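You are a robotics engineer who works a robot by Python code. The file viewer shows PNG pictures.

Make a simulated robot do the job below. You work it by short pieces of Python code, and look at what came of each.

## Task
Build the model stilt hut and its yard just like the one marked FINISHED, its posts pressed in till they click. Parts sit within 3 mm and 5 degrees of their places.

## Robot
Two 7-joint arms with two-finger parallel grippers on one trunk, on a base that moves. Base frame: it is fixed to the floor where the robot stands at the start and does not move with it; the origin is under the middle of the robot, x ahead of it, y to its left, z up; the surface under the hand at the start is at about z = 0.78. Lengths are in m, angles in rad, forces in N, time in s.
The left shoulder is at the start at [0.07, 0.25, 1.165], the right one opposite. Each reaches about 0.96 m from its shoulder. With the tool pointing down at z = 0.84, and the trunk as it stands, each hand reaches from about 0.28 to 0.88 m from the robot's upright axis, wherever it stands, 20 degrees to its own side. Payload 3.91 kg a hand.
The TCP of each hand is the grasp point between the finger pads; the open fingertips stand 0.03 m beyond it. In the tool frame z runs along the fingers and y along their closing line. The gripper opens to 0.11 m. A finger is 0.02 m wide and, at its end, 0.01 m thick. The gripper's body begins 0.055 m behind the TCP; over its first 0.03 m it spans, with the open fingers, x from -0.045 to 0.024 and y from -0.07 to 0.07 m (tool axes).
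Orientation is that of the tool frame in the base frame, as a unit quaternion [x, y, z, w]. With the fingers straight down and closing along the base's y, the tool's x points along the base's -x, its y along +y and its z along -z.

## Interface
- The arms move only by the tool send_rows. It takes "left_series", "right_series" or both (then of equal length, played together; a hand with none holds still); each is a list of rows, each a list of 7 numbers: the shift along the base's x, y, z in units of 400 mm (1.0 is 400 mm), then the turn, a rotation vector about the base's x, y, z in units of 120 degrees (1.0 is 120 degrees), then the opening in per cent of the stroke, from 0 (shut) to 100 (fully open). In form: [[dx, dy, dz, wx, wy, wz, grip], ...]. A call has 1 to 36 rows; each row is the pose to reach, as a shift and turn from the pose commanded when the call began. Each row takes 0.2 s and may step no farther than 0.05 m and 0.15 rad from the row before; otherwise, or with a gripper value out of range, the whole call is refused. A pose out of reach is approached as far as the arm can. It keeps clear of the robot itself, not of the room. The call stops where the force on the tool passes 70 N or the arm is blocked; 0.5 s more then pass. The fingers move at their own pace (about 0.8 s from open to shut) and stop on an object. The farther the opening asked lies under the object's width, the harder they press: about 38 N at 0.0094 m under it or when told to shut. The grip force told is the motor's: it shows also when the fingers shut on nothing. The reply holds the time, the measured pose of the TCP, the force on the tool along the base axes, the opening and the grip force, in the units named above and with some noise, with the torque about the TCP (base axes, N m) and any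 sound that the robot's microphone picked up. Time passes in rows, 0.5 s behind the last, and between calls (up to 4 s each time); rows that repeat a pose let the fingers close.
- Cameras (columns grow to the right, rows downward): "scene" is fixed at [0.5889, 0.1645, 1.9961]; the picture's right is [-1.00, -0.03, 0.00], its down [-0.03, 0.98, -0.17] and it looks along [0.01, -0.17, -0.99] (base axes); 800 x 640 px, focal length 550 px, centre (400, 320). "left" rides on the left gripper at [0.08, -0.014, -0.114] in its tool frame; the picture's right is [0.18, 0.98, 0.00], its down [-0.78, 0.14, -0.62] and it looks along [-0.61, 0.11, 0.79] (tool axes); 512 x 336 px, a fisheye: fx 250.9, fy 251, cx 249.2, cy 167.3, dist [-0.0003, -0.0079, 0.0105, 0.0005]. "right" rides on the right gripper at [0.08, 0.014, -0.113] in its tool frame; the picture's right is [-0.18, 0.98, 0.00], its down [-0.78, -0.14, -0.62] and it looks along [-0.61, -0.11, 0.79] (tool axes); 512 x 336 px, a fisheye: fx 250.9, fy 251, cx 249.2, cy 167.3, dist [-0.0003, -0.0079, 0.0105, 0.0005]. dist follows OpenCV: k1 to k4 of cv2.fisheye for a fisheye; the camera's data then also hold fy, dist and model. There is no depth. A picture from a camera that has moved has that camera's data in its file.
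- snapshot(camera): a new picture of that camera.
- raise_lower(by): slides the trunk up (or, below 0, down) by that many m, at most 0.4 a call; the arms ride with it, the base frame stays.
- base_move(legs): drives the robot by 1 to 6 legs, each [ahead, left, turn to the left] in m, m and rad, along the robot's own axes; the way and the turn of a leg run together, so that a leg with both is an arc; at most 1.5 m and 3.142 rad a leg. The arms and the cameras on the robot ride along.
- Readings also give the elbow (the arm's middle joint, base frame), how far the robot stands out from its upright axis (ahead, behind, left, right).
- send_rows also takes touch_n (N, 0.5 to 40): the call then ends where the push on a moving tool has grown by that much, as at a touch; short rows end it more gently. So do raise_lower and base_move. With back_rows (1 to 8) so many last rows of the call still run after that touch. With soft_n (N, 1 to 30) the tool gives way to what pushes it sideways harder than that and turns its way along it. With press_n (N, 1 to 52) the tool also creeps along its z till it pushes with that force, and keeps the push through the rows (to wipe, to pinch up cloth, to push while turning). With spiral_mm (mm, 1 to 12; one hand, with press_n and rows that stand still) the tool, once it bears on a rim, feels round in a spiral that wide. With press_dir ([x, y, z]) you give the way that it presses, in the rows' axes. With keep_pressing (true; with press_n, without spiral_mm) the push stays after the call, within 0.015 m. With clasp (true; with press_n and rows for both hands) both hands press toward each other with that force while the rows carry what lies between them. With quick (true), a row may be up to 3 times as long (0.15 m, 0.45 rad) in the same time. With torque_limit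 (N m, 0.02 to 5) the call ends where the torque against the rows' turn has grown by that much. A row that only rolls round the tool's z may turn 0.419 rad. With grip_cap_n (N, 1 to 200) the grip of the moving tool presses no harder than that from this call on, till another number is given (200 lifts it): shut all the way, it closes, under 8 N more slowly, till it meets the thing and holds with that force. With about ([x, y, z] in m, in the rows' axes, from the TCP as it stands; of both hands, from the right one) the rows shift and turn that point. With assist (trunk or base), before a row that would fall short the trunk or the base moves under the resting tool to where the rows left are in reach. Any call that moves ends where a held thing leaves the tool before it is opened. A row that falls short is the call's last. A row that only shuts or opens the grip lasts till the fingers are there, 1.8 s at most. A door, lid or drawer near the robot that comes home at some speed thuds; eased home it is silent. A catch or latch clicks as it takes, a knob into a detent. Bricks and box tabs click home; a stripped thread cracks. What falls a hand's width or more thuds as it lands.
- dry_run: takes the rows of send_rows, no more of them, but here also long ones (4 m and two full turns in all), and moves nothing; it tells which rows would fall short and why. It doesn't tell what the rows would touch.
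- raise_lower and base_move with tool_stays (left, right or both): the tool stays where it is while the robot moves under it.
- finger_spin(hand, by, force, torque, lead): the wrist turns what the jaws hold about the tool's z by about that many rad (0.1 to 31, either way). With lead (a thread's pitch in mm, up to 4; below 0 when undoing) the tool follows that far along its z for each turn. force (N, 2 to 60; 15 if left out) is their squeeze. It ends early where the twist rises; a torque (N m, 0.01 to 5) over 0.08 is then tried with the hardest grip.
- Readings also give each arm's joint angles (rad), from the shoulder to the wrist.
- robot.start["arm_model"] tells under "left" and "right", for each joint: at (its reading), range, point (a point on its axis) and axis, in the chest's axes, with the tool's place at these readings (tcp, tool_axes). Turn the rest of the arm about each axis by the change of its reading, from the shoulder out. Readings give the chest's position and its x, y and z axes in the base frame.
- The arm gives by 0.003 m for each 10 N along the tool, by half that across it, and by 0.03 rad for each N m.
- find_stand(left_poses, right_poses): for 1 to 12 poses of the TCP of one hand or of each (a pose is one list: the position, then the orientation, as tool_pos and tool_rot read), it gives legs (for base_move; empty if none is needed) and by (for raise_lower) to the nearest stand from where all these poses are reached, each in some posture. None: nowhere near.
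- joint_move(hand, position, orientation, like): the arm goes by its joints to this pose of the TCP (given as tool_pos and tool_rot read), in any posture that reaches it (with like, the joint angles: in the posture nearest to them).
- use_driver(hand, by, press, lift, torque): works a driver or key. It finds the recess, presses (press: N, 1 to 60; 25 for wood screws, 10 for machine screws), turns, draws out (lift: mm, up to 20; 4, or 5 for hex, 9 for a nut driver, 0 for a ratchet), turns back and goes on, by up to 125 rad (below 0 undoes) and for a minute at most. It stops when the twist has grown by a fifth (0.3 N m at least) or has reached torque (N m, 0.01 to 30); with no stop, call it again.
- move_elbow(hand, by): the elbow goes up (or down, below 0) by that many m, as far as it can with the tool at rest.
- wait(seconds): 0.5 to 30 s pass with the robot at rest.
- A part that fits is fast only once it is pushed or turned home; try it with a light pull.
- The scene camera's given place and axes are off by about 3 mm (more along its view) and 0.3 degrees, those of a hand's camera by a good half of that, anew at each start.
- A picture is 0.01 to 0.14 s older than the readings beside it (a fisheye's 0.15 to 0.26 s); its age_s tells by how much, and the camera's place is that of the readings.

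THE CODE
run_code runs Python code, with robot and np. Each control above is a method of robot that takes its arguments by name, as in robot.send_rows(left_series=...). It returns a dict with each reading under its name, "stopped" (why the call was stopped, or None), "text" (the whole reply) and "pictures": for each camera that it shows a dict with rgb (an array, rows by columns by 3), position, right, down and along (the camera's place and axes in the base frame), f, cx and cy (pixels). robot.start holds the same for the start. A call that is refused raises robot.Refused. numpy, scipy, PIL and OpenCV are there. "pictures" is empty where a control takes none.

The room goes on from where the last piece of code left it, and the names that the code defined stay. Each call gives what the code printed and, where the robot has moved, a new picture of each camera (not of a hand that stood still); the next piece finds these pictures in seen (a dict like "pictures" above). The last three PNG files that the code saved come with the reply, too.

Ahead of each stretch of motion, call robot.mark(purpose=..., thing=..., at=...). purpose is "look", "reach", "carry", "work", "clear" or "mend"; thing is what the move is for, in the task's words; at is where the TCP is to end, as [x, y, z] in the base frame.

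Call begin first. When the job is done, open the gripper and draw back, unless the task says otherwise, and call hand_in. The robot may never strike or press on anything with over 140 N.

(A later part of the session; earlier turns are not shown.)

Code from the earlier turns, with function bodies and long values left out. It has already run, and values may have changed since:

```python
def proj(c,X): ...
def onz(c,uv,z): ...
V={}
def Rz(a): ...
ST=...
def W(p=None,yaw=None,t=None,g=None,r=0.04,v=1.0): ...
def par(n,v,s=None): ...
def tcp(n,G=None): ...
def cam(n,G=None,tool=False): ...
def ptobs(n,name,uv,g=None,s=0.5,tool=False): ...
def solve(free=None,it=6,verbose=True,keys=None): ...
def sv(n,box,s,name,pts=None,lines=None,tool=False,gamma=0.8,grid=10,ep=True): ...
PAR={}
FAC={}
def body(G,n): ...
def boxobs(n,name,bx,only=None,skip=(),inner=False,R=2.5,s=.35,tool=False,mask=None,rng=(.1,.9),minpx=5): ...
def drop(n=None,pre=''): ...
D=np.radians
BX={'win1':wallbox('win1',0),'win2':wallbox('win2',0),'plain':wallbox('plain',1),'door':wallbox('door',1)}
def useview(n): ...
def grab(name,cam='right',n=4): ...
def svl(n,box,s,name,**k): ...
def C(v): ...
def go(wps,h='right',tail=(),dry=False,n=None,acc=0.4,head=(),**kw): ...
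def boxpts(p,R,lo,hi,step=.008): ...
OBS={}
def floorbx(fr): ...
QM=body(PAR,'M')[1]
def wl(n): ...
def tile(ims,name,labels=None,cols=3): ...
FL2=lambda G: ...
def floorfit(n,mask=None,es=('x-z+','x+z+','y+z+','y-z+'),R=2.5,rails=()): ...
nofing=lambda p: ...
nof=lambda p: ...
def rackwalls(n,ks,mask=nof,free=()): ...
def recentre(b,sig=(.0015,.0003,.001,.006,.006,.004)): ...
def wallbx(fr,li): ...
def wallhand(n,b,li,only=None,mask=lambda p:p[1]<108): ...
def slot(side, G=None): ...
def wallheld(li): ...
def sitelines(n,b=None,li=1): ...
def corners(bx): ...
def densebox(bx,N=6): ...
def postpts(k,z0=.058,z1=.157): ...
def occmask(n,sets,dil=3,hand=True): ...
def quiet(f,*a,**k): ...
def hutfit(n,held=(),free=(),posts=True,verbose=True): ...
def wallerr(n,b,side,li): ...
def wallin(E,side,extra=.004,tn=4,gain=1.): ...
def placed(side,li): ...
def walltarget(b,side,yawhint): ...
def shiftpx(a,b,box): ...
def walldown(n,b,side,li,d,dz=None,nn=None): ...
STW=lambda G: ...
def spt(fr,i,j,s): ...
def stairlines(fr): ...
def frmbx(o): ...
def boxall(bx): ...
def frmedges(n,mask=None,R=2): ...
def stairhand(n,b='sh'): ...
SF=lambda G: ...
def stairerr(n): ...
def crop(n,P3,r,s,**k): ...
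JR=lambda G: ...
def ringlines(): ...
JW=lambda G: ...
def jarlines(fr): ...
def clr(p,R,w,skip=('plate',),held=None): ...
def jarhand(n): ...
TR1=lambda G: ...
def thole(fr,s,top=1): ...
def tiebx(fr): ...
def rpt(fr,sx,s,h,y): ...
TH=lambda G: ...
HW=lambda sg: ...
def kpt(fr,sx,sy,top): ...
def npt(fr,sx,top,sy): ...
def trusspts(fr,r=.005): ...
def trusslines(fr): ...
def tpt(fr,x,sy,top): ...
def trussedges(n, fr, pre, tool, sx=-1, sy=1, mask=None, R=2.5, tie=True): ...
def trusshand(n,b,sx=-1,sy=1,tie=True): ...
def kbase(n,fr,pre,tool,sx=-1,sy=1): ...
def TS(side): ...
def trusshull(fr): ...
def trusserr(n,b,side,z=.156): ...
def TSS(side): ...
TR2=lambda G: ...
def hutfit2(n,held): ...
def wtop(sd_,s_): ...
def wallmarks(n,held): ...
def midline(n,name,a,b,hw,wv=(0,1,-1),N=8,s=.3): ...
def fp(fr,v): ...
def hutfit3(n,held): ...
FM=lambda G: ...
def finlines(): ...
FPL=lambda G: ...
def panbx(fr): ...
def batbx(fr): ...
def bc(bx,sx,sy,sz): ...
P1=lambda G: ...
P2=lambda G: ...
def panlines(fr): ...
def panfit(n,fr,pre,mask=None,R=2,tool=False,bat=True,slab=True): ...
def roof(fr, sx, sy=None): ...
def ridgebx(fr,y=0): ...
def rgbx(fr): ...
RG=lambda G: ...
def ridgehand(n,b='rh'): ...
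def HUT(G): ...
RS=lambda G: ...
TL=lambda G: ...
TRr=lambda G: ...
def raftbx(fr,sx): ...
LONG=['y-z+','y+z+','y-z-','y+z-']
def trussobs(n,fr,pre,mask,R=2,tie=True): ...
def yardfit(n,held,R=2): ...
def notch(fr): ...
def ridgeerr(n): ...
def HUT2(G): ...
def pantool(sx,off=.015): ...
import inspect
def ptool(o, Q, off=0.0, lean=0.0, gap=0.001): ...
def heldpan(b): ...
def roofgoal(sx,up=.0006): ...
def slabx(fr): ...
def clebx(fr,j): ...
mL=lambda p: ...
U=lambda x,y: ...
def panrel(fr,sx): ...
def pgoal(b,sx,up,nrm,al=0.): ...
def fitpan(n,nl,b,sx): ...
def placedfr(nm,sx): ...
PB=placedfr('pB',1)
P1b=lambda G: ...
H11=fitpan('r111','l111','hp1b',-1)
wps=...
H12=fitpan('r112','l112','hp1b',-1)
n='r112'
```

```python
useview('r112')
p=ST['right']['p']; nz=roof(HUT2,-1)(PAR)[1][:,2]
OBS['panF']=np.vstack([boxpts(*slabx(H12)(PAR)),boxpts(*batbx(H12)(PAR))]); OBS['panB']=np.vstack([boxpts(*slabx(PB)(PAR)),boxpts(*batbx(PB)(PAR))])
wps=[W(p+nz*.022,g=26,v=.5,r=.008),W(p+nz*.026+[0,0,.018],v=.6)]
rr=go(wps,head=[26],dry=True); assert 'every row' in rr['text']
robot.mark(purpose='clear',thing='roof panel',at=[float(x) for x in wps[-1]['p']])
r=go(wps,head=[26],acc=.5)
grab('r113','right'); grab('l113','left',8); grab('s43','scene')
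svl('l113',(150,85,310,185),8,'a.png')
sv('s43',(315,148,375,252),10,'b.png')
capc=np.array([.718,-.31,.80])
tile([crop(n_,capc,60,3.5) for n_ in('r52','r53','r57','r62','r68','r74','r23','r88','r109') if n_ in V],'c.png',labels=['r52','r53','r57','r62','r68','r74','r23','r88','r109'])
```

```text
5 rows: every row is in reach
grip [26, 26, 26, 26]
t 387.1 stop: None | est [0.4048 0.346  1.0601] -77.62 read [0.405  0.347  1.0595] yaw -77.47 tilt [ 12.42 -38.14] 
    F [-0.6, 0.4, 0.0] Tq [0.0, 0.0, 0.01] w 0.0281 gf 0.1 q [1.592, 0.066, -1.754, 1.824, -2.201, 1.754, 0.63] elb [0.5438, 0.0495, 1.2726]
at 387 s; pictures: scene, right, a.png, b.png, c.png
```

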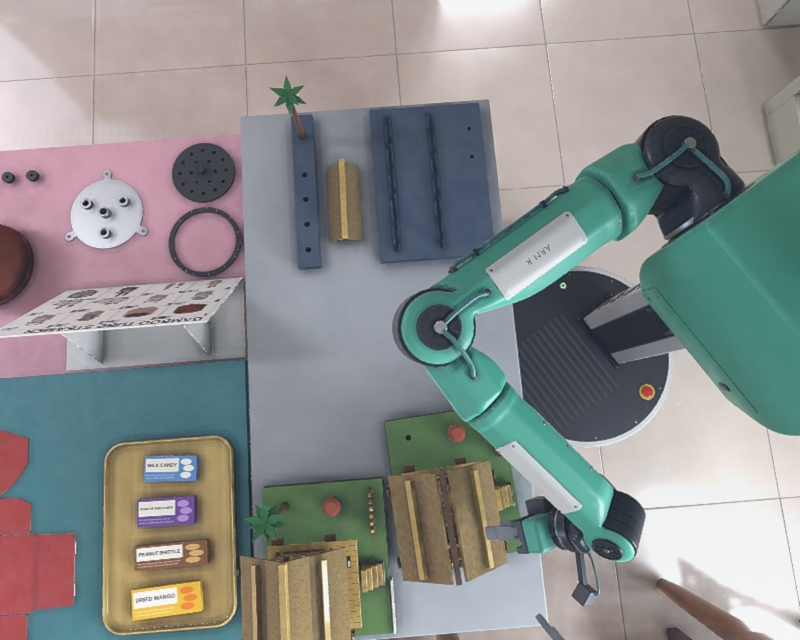

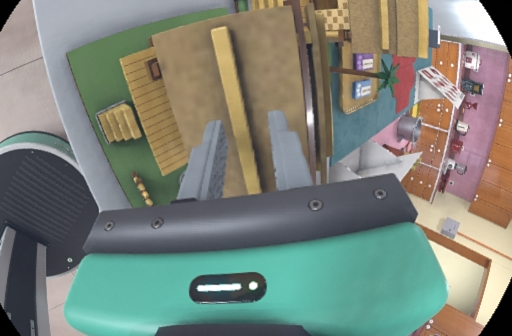

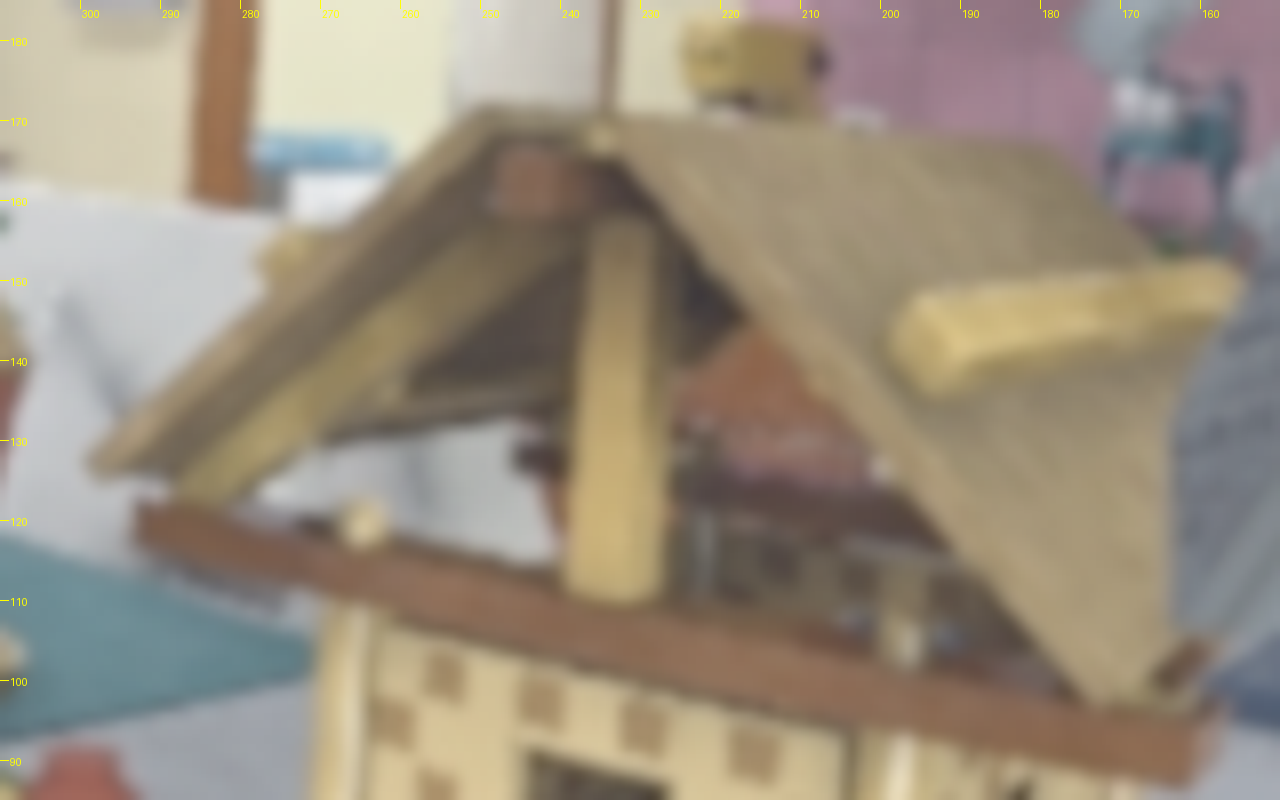

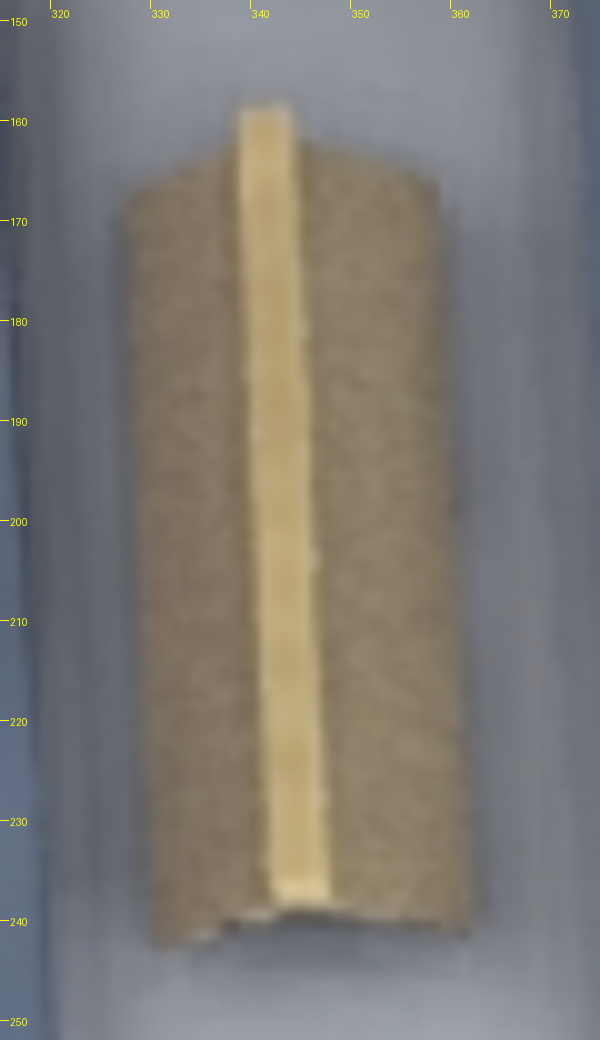

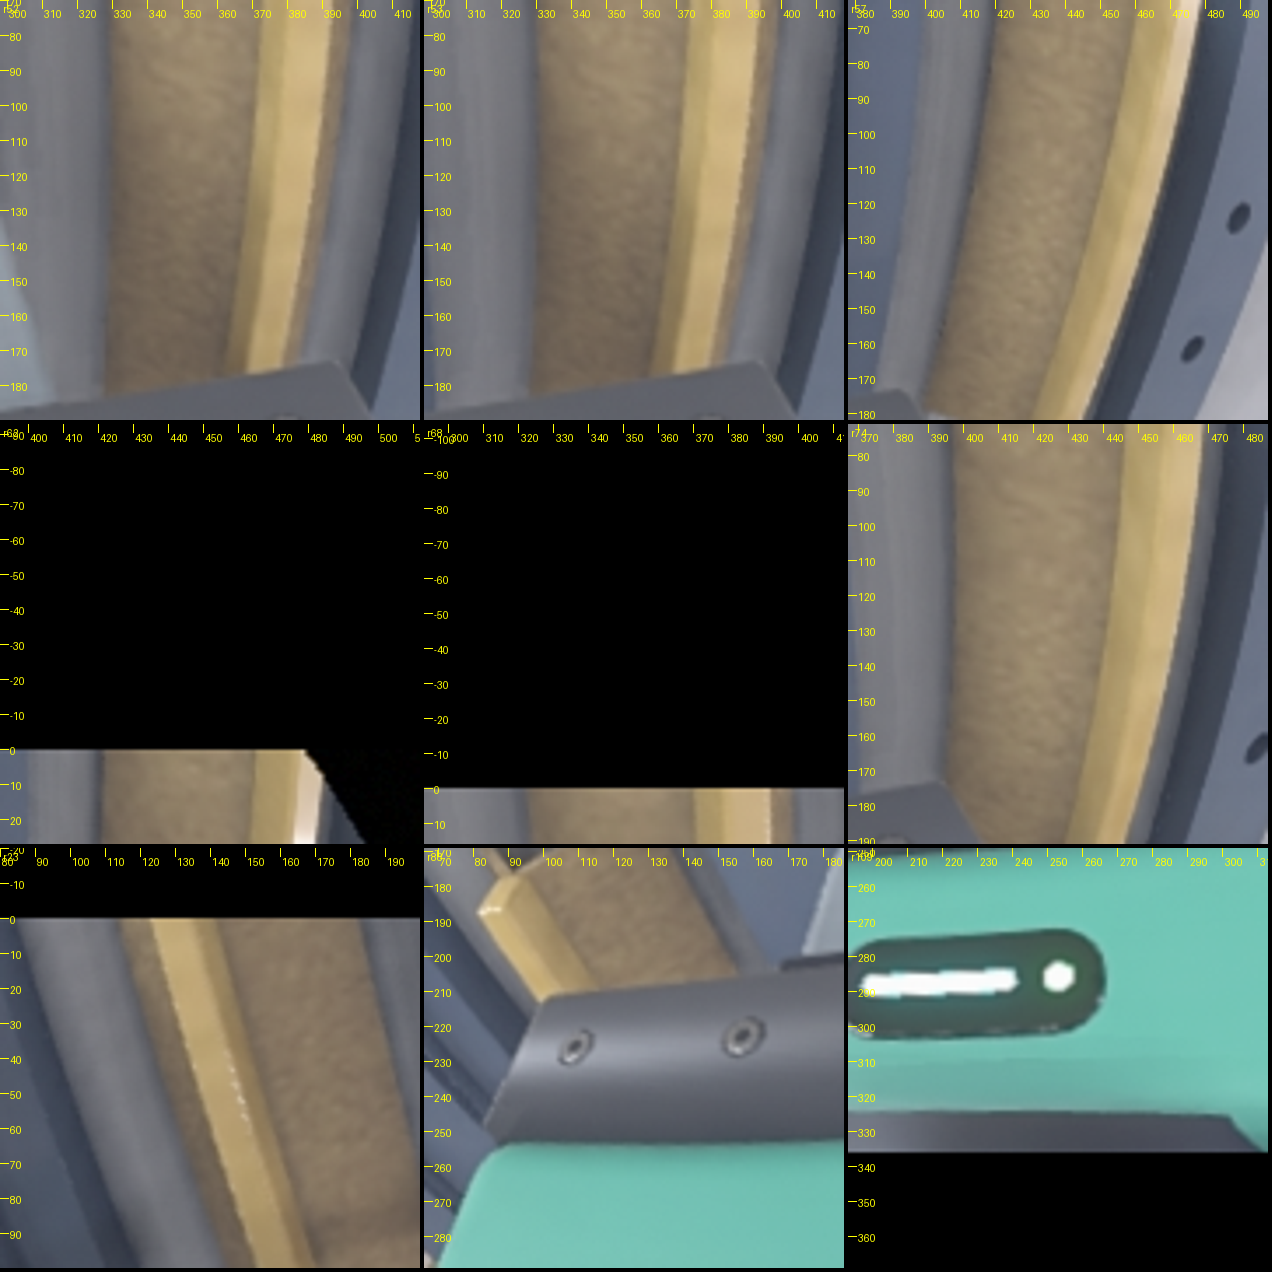

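```python
c=cam('s43'); e1=np.array(onz(c,(344.8,238.5),.826)).reshape(-1); e2=np.array(onz(c,(341.5,158.5),.826)).reshape(-1); print(e1,e2)
for e,nm in((e1,'a.png'),(e2,'b.png')):
    L_=[]
    for k in V:
        if V[k]['cam']=='scene': continue
        try: uv=proj(cam(k),[e-[0,0,.02]])[0]
        except Exception: continue
        d=np.linalg.norm(tcp(k)[0]-e)
        if np.isfinite(uv).all() and 20<uv[0]<490 and 15<uv[1]<195 and d<.42: L_.append((d,k))
    L_=sorted(L_); print([k for d,k in L_])
    ks=[]; 
    for d,k in L_:
        if all(np.linalg.norm(tcp(k)[0]-tcp(j)[0])>.03 for j in ks): ks.append(k)
    ks=ks[:9]
    if ks: tile([crop(k,e-[0,0,.02],45,4.6) for k in ks],nm,labels=ks); print(ks)
```

```text
[ 0.7204 -0.2111  0.826 ] [ 0.7371 -0.3997  0.826 ]
['r9', 'r52', 'r53', 'r13', 'r89', 'r74', 'r88', 'r8', 'r58', 'r57', 'r3', 'right0']
['r9', 'r52', 'r13', 'r89', 'r74', 'r8', 'r58', 'r3', 'right0']
['r68', 'r69', 'r23', 'r18', 'r36', 'r35', 'r22', 'r13', 'r17', 'r62', 'r63', 'r12', 'r57', 'r58', 'r8']
['r68', 'r23', 'r18', 'r36', 'r35', 'r22', 'r13', 'r17', 'r62']
at 387 s; pictures: a.png, b.png
```

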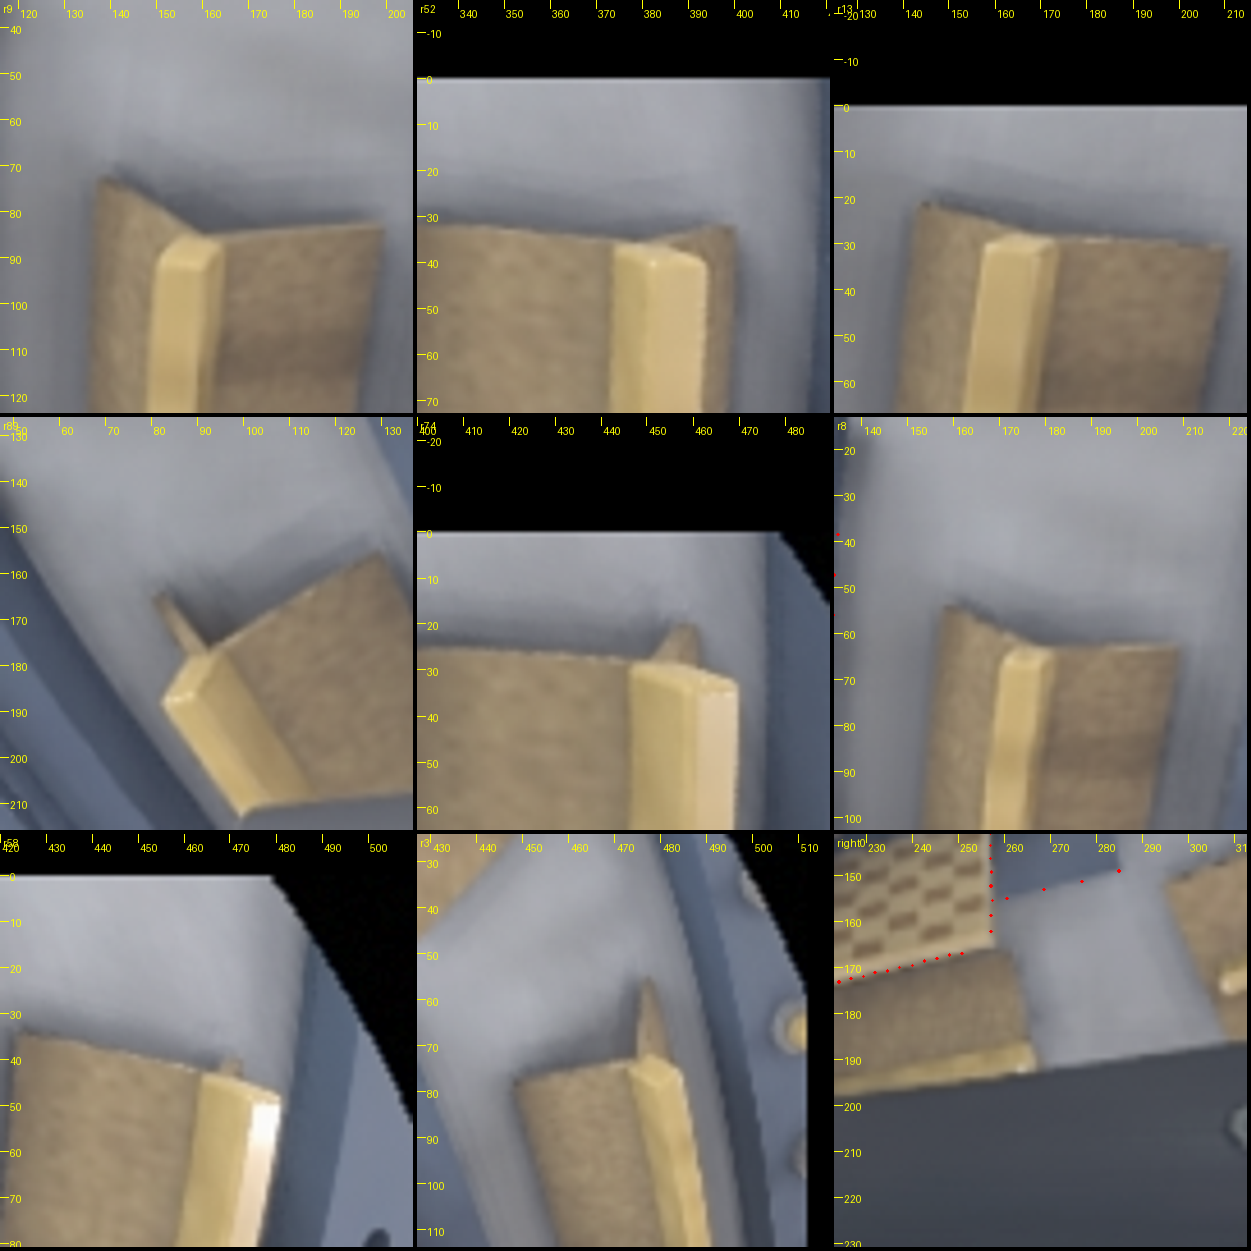

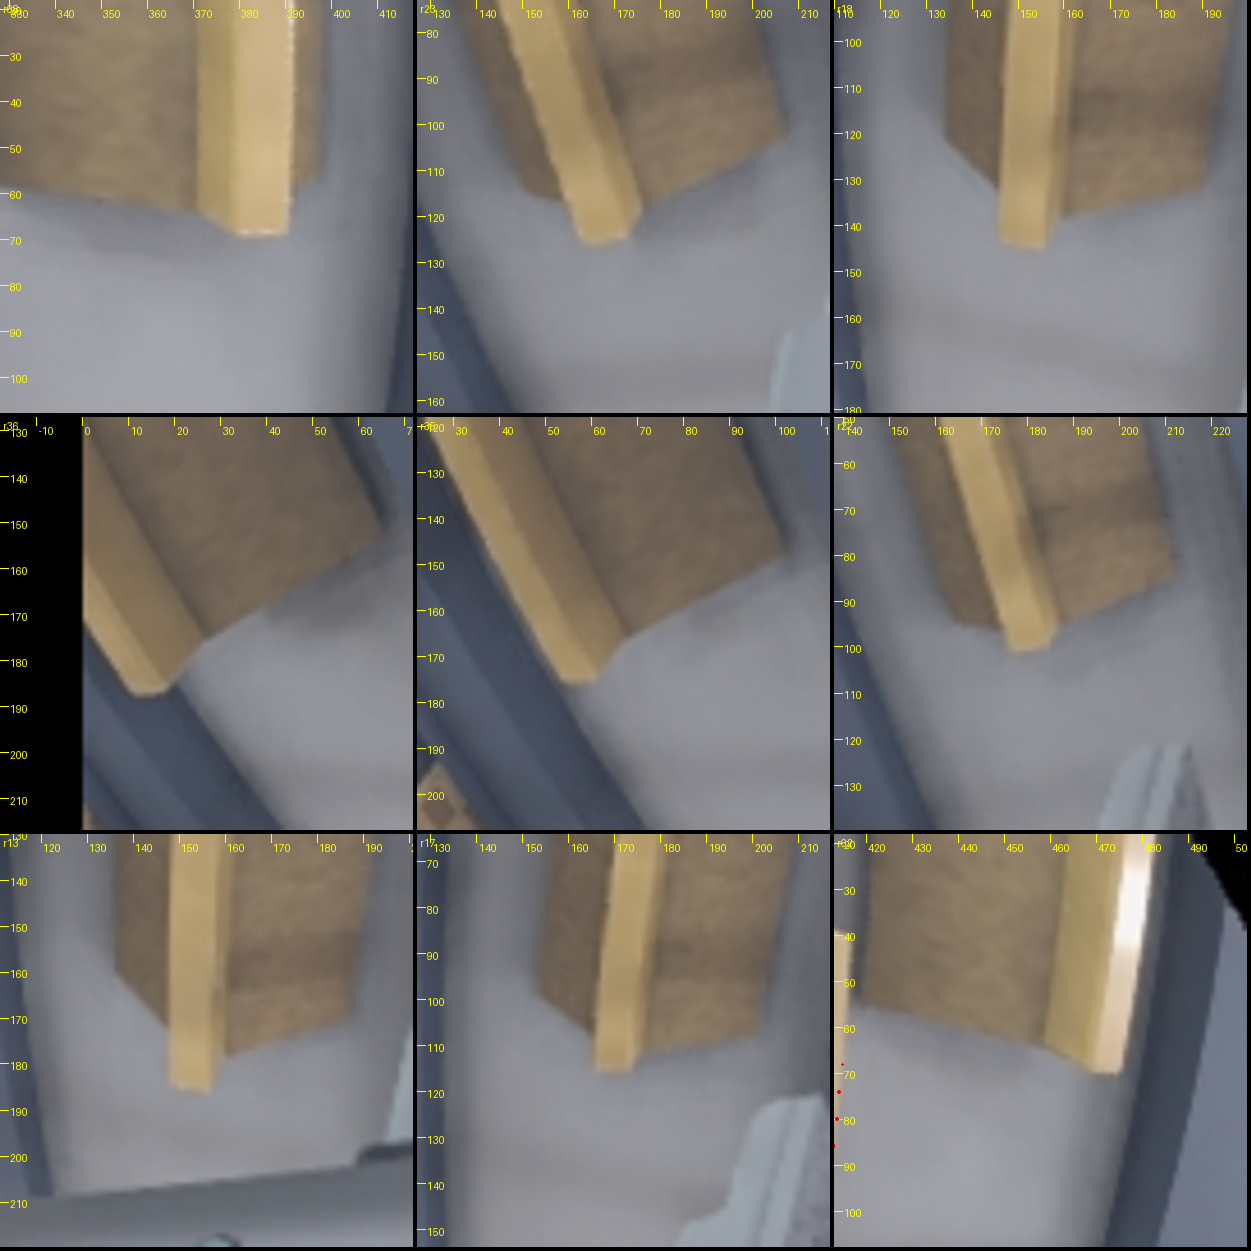

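```python
par('cap',[.729,-.305,.7808,0,0,D(95)],[.05,.05,.0005,.003,.003,.2]); par('cpd',[.094,.038,.004,.006,.029,.045],[.01,.01,.002,.002,.01,.01]); CP=lambda G:body(G,'cap')
def cpt(fr,kind,sx,sy):
    def f(G):
        o,Q=fr(G); L,w,zw,rw,zb,zt=G['cpd']; return o+Q@np.array({'W':[sx*L,sy*w,zw],'R':[sx*L,sy*rw,zt],'B':[sx*L,sy*rw,zb]}[kind])
    return f
def caplines(fr):
    L_=[]; sq=[('W',1),('B',1),('R',1),('R',-1),('B',-1),('W',-1)]
    for k,sy in sq: L_.append((cpt(fr,k,1,sy)(PAR),cpt(fr,k,-1,sy)(PAR)))
    for sx in(1,-1):
        for a,b in zip(sq[:-1],sq[1:]): L_.append((cpt(fr,a[0],sx,a[1])(PAR),cpt(fr,b[0],sx,b[1])(PAR)))
    return L_
OB_={'r9':'W++ 137 72.5,W+- 199.5 82.3,R++ 150 90,R+- 160.5 91,B+- 165 85',
'r13':'W++ 142.5 21.5,W+- 211 30.3,R++ 157.2 31,R+- 169 32,B+- 173.5 28,W-+ 135.8 159.5,W-- 187.3 170.3,R-+ 147.5 184.8,R-- 157 186.3,B-- 159.7 178.3',
'r89':'W+- 129 155,R++ 82 187.5,R+- 89 186.5,B+- 93 176.5','r74':'B++ 446 28,R++ 460 33,R+- 469.5 32.5','r58':'W++ 422 34.5,B++ 460.5 42.5,R++ 471.5 49,R+- 477.8 48.5',
'r52':'B++ 373.5 35.7,R++ 381 40,R+- 394 39.5,W+- 400.3 32.5','r68':'B-+ 370.5 64.3,R-+ 378.5 69.5,R-- 390.8 69,W-- 397.5 56.5',
'r23':'W-+ 150.3 114.8,W-- 208 103,R-+ 162.5 126.3,R-- 173 124.8,B-- 176 118.3','r18':'W-+ 134 121,W-- 191 132,R-+ 145.3 143.8,R-- 156 145.3,B-- 158.5 138.3',
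'r62':'W-+ 417.5 55,B-+ 458.5 64.3,R-+ 469 70,R-- 475.3 70',
's43':'W-- 327.3 167.8,W-+ 359 166,W+- 330 243,W++ 362 241.5,R-- 338.7 158.5,R-+ 344.3 158.3,R+- 342 238.5,R++ 348 238.3'}
def capobs(n,s_,fr,sig=.7,tool=False):
    for it in s_.split(','):
        k,u,v=it.split(); ptobs(n,'cap'+k,(float(u),float(v)),cpt(fr,k[0],1 if k[1]=='+' else -1,1 if k[2]=='+' else -1),sig,tool=tool)
for n,s_ in OB_.items(): capobs(n,s_,CP,.45 if n[0]=='s' else .7)
solve(free=['cap','cpd']); print(PAR['cap'],PAR['cpd'])
solve(free=['cap','cpd']+['T:'+k for k in OB_ if k[0]=='r']); print(PAR['cap'],PAR['cpd'],np.degrees(np.arctan2(PAR['cpd'][4]-PAR['cpd'][2],PAR['cpd'][1]-PAR['cpd'][3])))
sv('s43',(315,148,375,252),10,'b.png',lines=caplines(CP))
par('pF',[-.001,0,.0016,0,0,0],[.003,.003,.002,.01,.01,.01]); PF=placedfr('pF',-1)
n='r113'; hp=[densebox(panbx(PF)),densebox(panbx(PB))]; mk=occmask(n,hp,dil=2)
for R_ in(3,1.5):
    yardfit(n,hp,R=R_); quiet(boxobs,n,'tlt',tiebx(TL),only=LONG,R=R_,mask=mk,s=.5,rng=(.01,.99)); solve(free=['T:'+n])
for R_ in(2.5,1.5):
    panfit(n,PF,'pF',mask=occmask(n,[]),R=R_); solve(free=['pF','T:'+n])
print(tcp(n)[0]); panrel(PF,-1)
sv(n,(100,0,440,200),3.8,'a.png',lines=boxall(slabx(PF))+boxall(slabx(PB))+trusslines(TL)[:40])
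```

```text
factors 56 rms 1.44 worst [(('r58', 'capR+-'), 4.1), (('r58', 'capR++'), 3.8), (('s43', 'capR++'), 3.3), (('r89', 'capB+-'), 3.3), (('r58', 'capB++'), 3.3), (('s43', 'capR+-'), 3.1)]
[ 0.7289 -0.3075  0.7807 -0.0003  0.0008  1.6632] [0.0918 0.0371 0.0027 0.0055 0.03   0.0448]
factors 112 rms 0.86 worst [(('s43', 'capR++'), 3.4), (('s43', 'capR+-'), 3.2), (('r89', 'capB+-'), 2.3), (('r52', 'st441'), 2.1), (('r58', 'capR++'), 1.9), (('r13', 'capR++'), 1.8)]
[ 0.7289 -0.3076  0.7807 -0.0005  0.0007  1.6628] [0.0917 0.037  0.0029 0.0054 0.0296 0.0445] 40.29435497803571
factors 8 rms 2.14 worst [(('r113', 'tlt:y+z-'), 4.1), (('r113', 'tlt:y+z+'), 3.3), (('r113', 'fl2:y-z+'), 1.8)]
factors 7 rms 1.32 worst [(('r113', 'fl2:y-z+'), 2.0), (('r113', 'tlt:y+z+'), 1.5)]
factors 13 rms 1.35 worst [(('r113', 'pFb:x+z+'), 2.3), (('r113', 'pFb:y-z-'), 2.3), (('r113', 'fl2:y-z+'), 1.9)]
factors 14 rms 1.24 worst [(('r113', 'pFb:x+z+'), 2.3), (('r113', 'fl2:y-z+'), 1.9), (('r113', 'pFb:y-z-'), 1.6), (('r113', 'tlt:y+z+'), 1.5)]
[0.4057 0.3469 1.0569]
slab underside centre rel. to place [along ridge, y, normal] mm [-0.7 -2.1  1.8] rot deg [-0.18 -0.29  0.09]
at 387 s; pictures: b.png, a.png
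```

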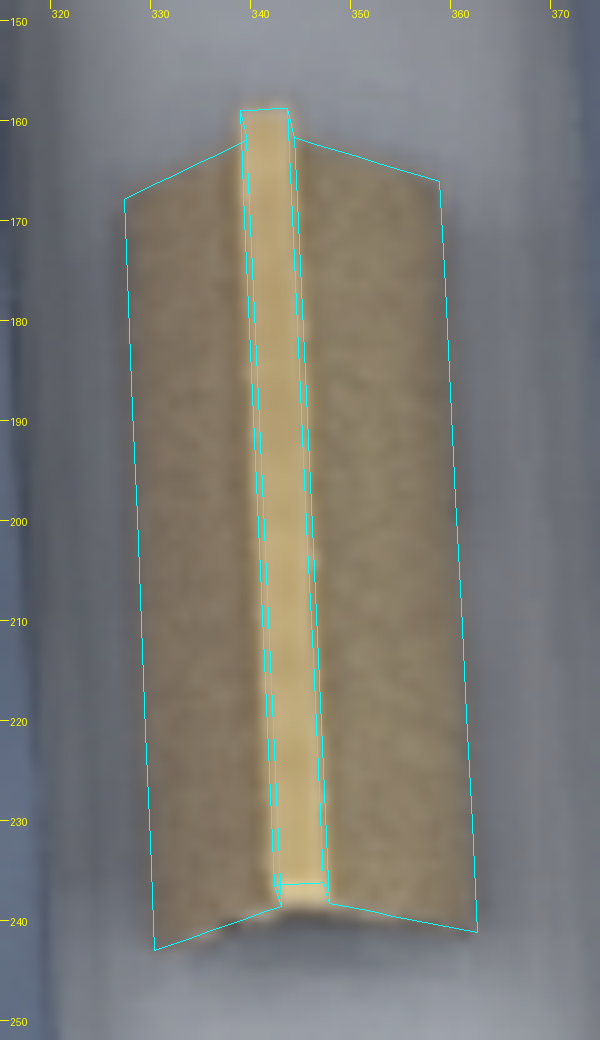

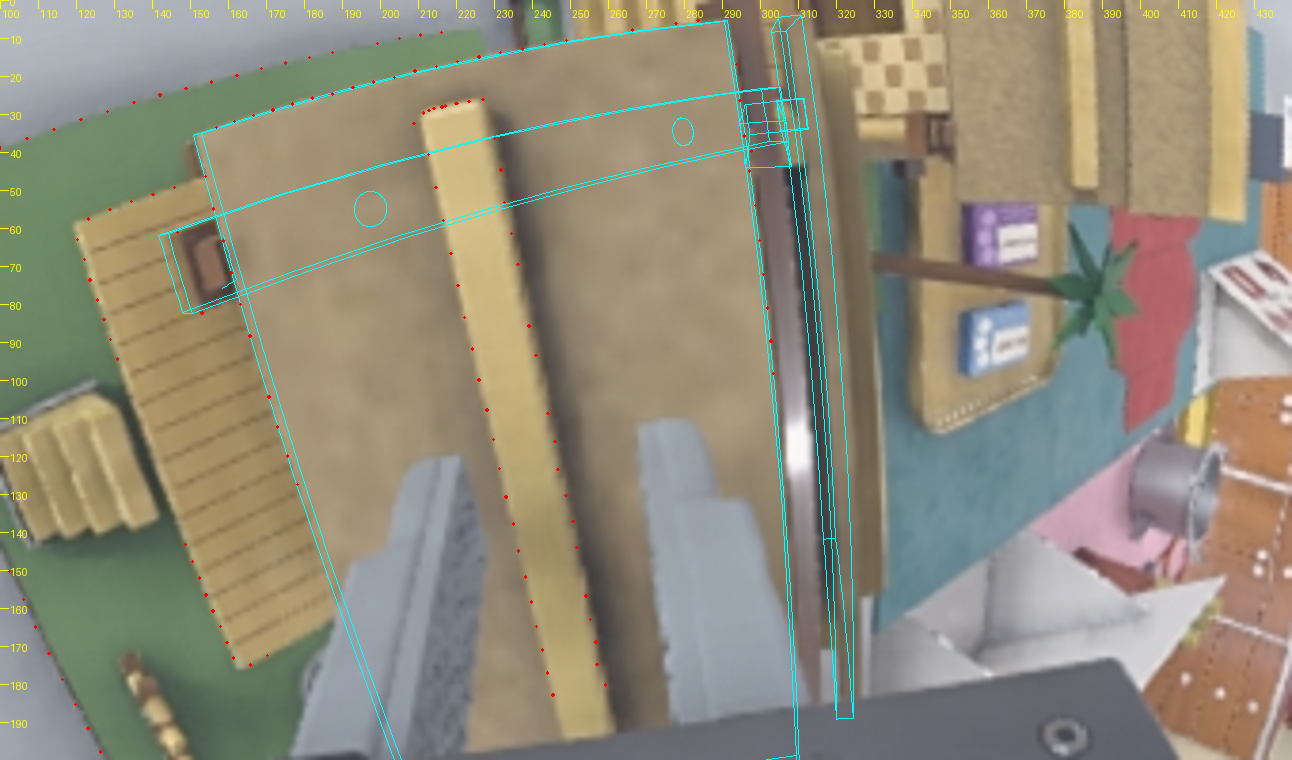

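```python
n='r113'; drop(n,''); PAR['pF']=np.array([-.001,0,.0016,0,0,0.])
panfit(n,PF,'pF',mask=occmask(n,[]),R=5); solve(free=['T:'+n])
for R_ in(2,1.2):
    drop(n,''); panfit(n,PF,'pF',mask=occmask(n,[]),R=R_); yardfit(n,hp,R=R_); quiet(boxobs,n,'tlt',tiebx(TL),only=LONG,R=R_,mask=mk,s=.5,rng=(.01,.99)); solve(free=['T:'+n,'pF'])
print(tcp(n)[0]); panrel(PF,-1)
tile([crop(n,rpt(TL,-1,.118,.005,C(0.))(PAR),25,12),crop(n,rpt(TL,-1,.118,.005,C(0.))(PAR),25,12,lines=trusslines(TL)+boxall(slabx(PF)))],'a.png',cols=2)
sv('r112',(330,0,460,130),9,'b.png')
sv('r113',(330,0,460,130),9,'c.png')
```

```text
factors 6 rms 1.39 worst [(('r113', 'pFb:x+z+'), 2.4)]
factors 10 rms 0.95 worst [(('r113', 'plate:x-z+'), 1.7), (('r113', 'pFb:y-z-'), 1.6)]
factors 11 rms 1.03 worst [(('r113', 'tlt:y+z-'), 1.8), (('r113', 'plate:x-z+'), 1.7)]
[0.4056 0.3465 1.0582]
slab underside centre rel. to place [along ridge, y, normal] mm [-1.  -2.8  2.8] rot deg [-0.11 -0.28  0.15]
at 387 s; pictures: a.png, b.png, c.png
```

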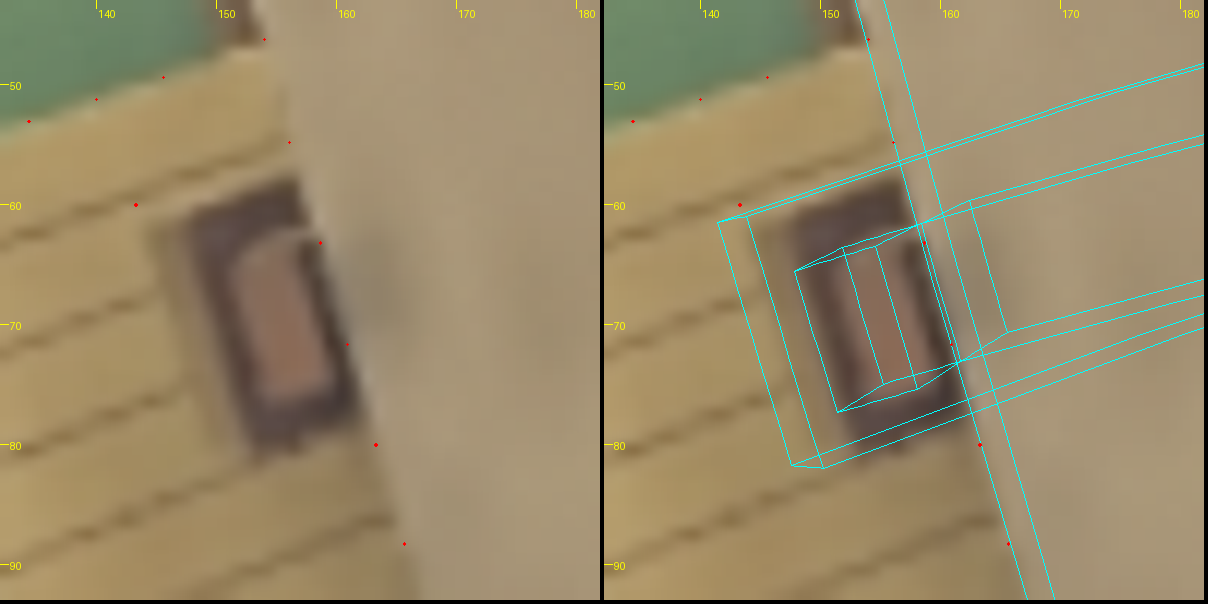

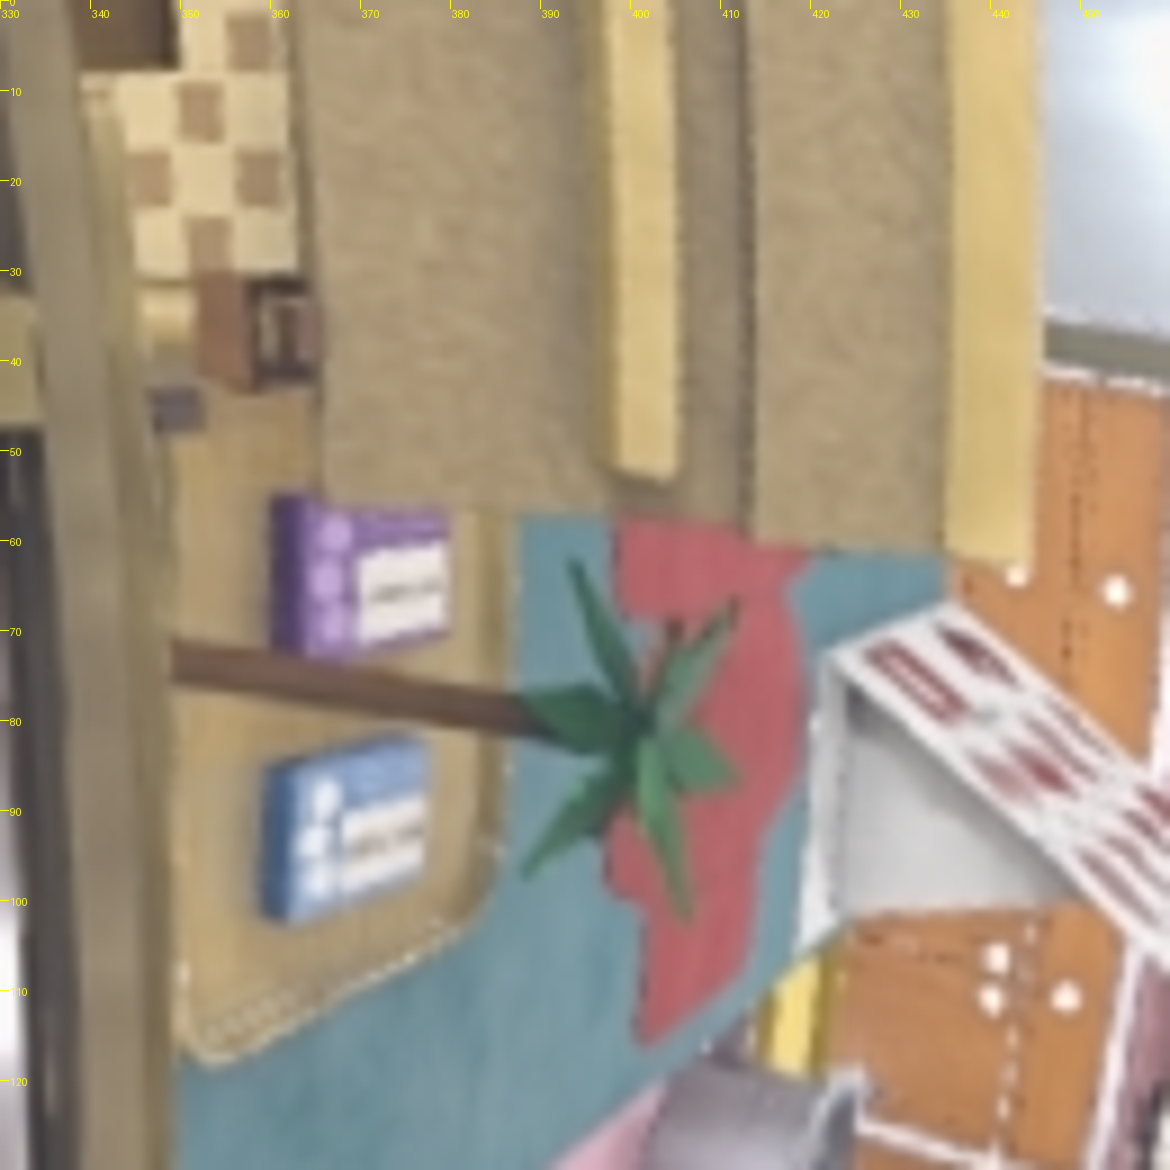

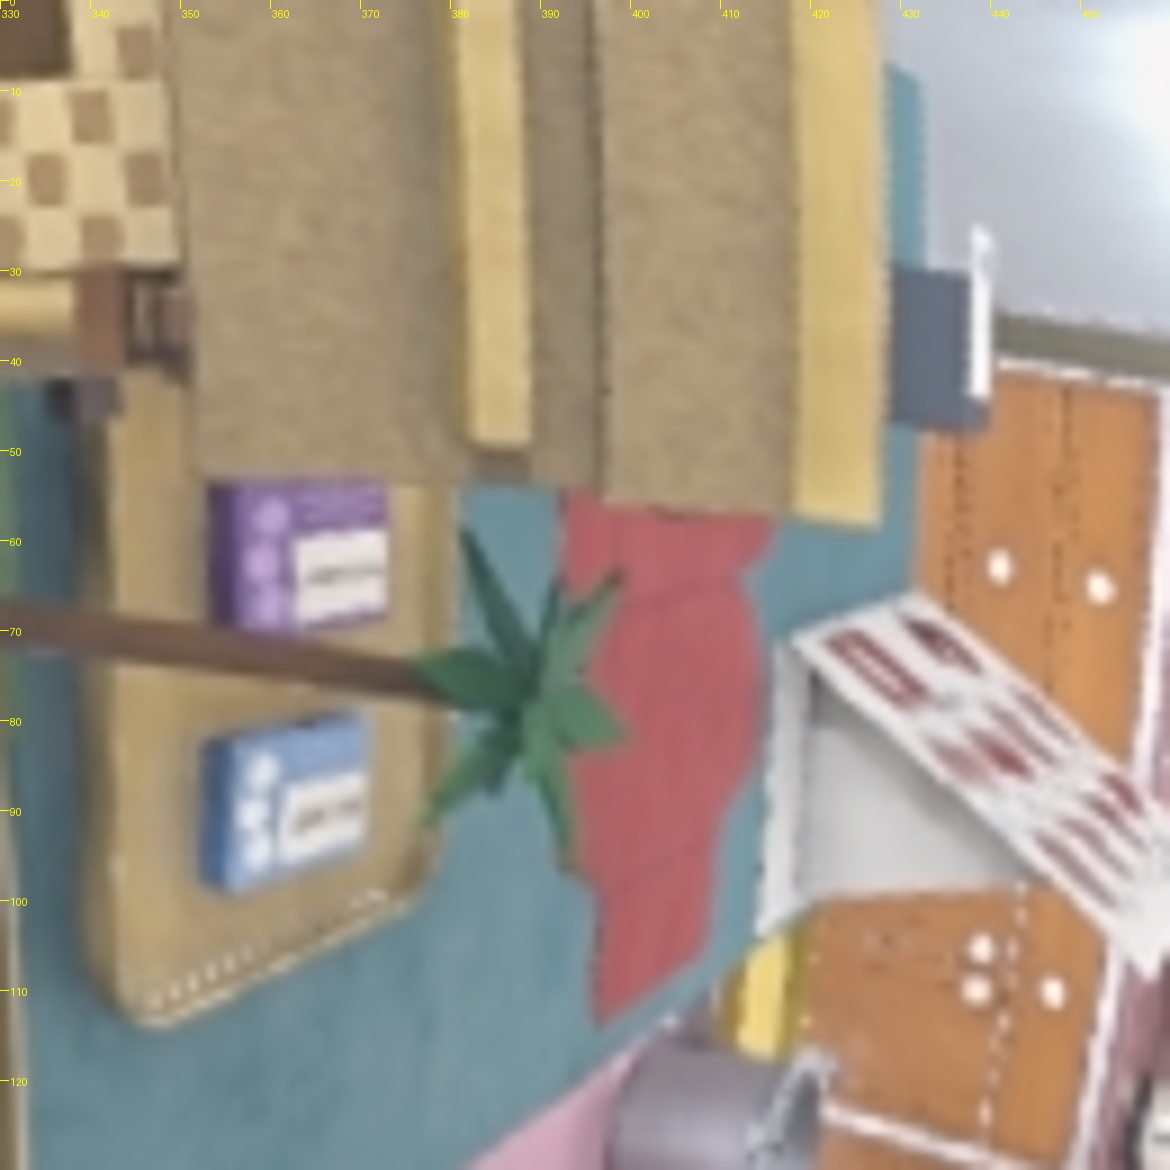

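```python
drop('r113','')
def capseat(fr,dy=0.):
    def f(G):
        o,Q=fr(G); return o+Q@np.array([0,dy,.2084]),Q@Rz(90)
    return f
print(FM(PAR)); 
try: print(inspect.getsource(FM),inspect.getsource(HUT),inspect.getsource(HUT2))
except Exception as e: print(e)
FH_=lambda G:(FM(G)[0]+FM(G)[1]@(Rz(np.degrees(0))@(QM.T@(HUT2(G)[0]-np.array([.4959,.3509,.8049])))),FM(G)[1])
def panon(fr,sx):
    def f(G):
        o,Q=roof(fr,sx)(G); return o-Q[:,2]*.0015,Q
    return f
Lf=caplines(capseat(FH_))+boxall(slabx(panon(FH_,1)))+boxall(slabx(panon(FH_,-1)))
sv('s40',(235,535,365,640),9,'a.png',lines=Lf)
sv('r112',(330,0,460,130),9,'b.png',lines=Lf)
svl('l113',(300,110,430,215),9,'c.png',lines=Lf)
```

```text
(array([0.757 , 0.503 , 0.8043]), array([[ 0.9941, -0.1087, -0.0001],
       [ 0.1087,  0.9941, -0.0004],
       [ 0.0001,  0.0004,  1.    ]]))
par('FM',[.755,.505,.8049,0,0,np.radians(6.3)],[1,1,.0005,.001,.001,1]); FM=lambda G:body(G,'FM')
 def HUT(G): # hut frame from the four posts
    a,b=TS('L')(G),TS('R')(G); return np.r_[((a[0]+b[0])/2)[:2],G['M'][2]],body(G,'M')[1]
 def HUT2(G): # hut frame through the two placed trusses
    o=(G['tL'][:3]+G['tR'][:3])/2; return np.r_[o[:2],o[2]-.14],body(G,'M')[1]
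at 387 s; pictures: a.png, b.png, c.png
```

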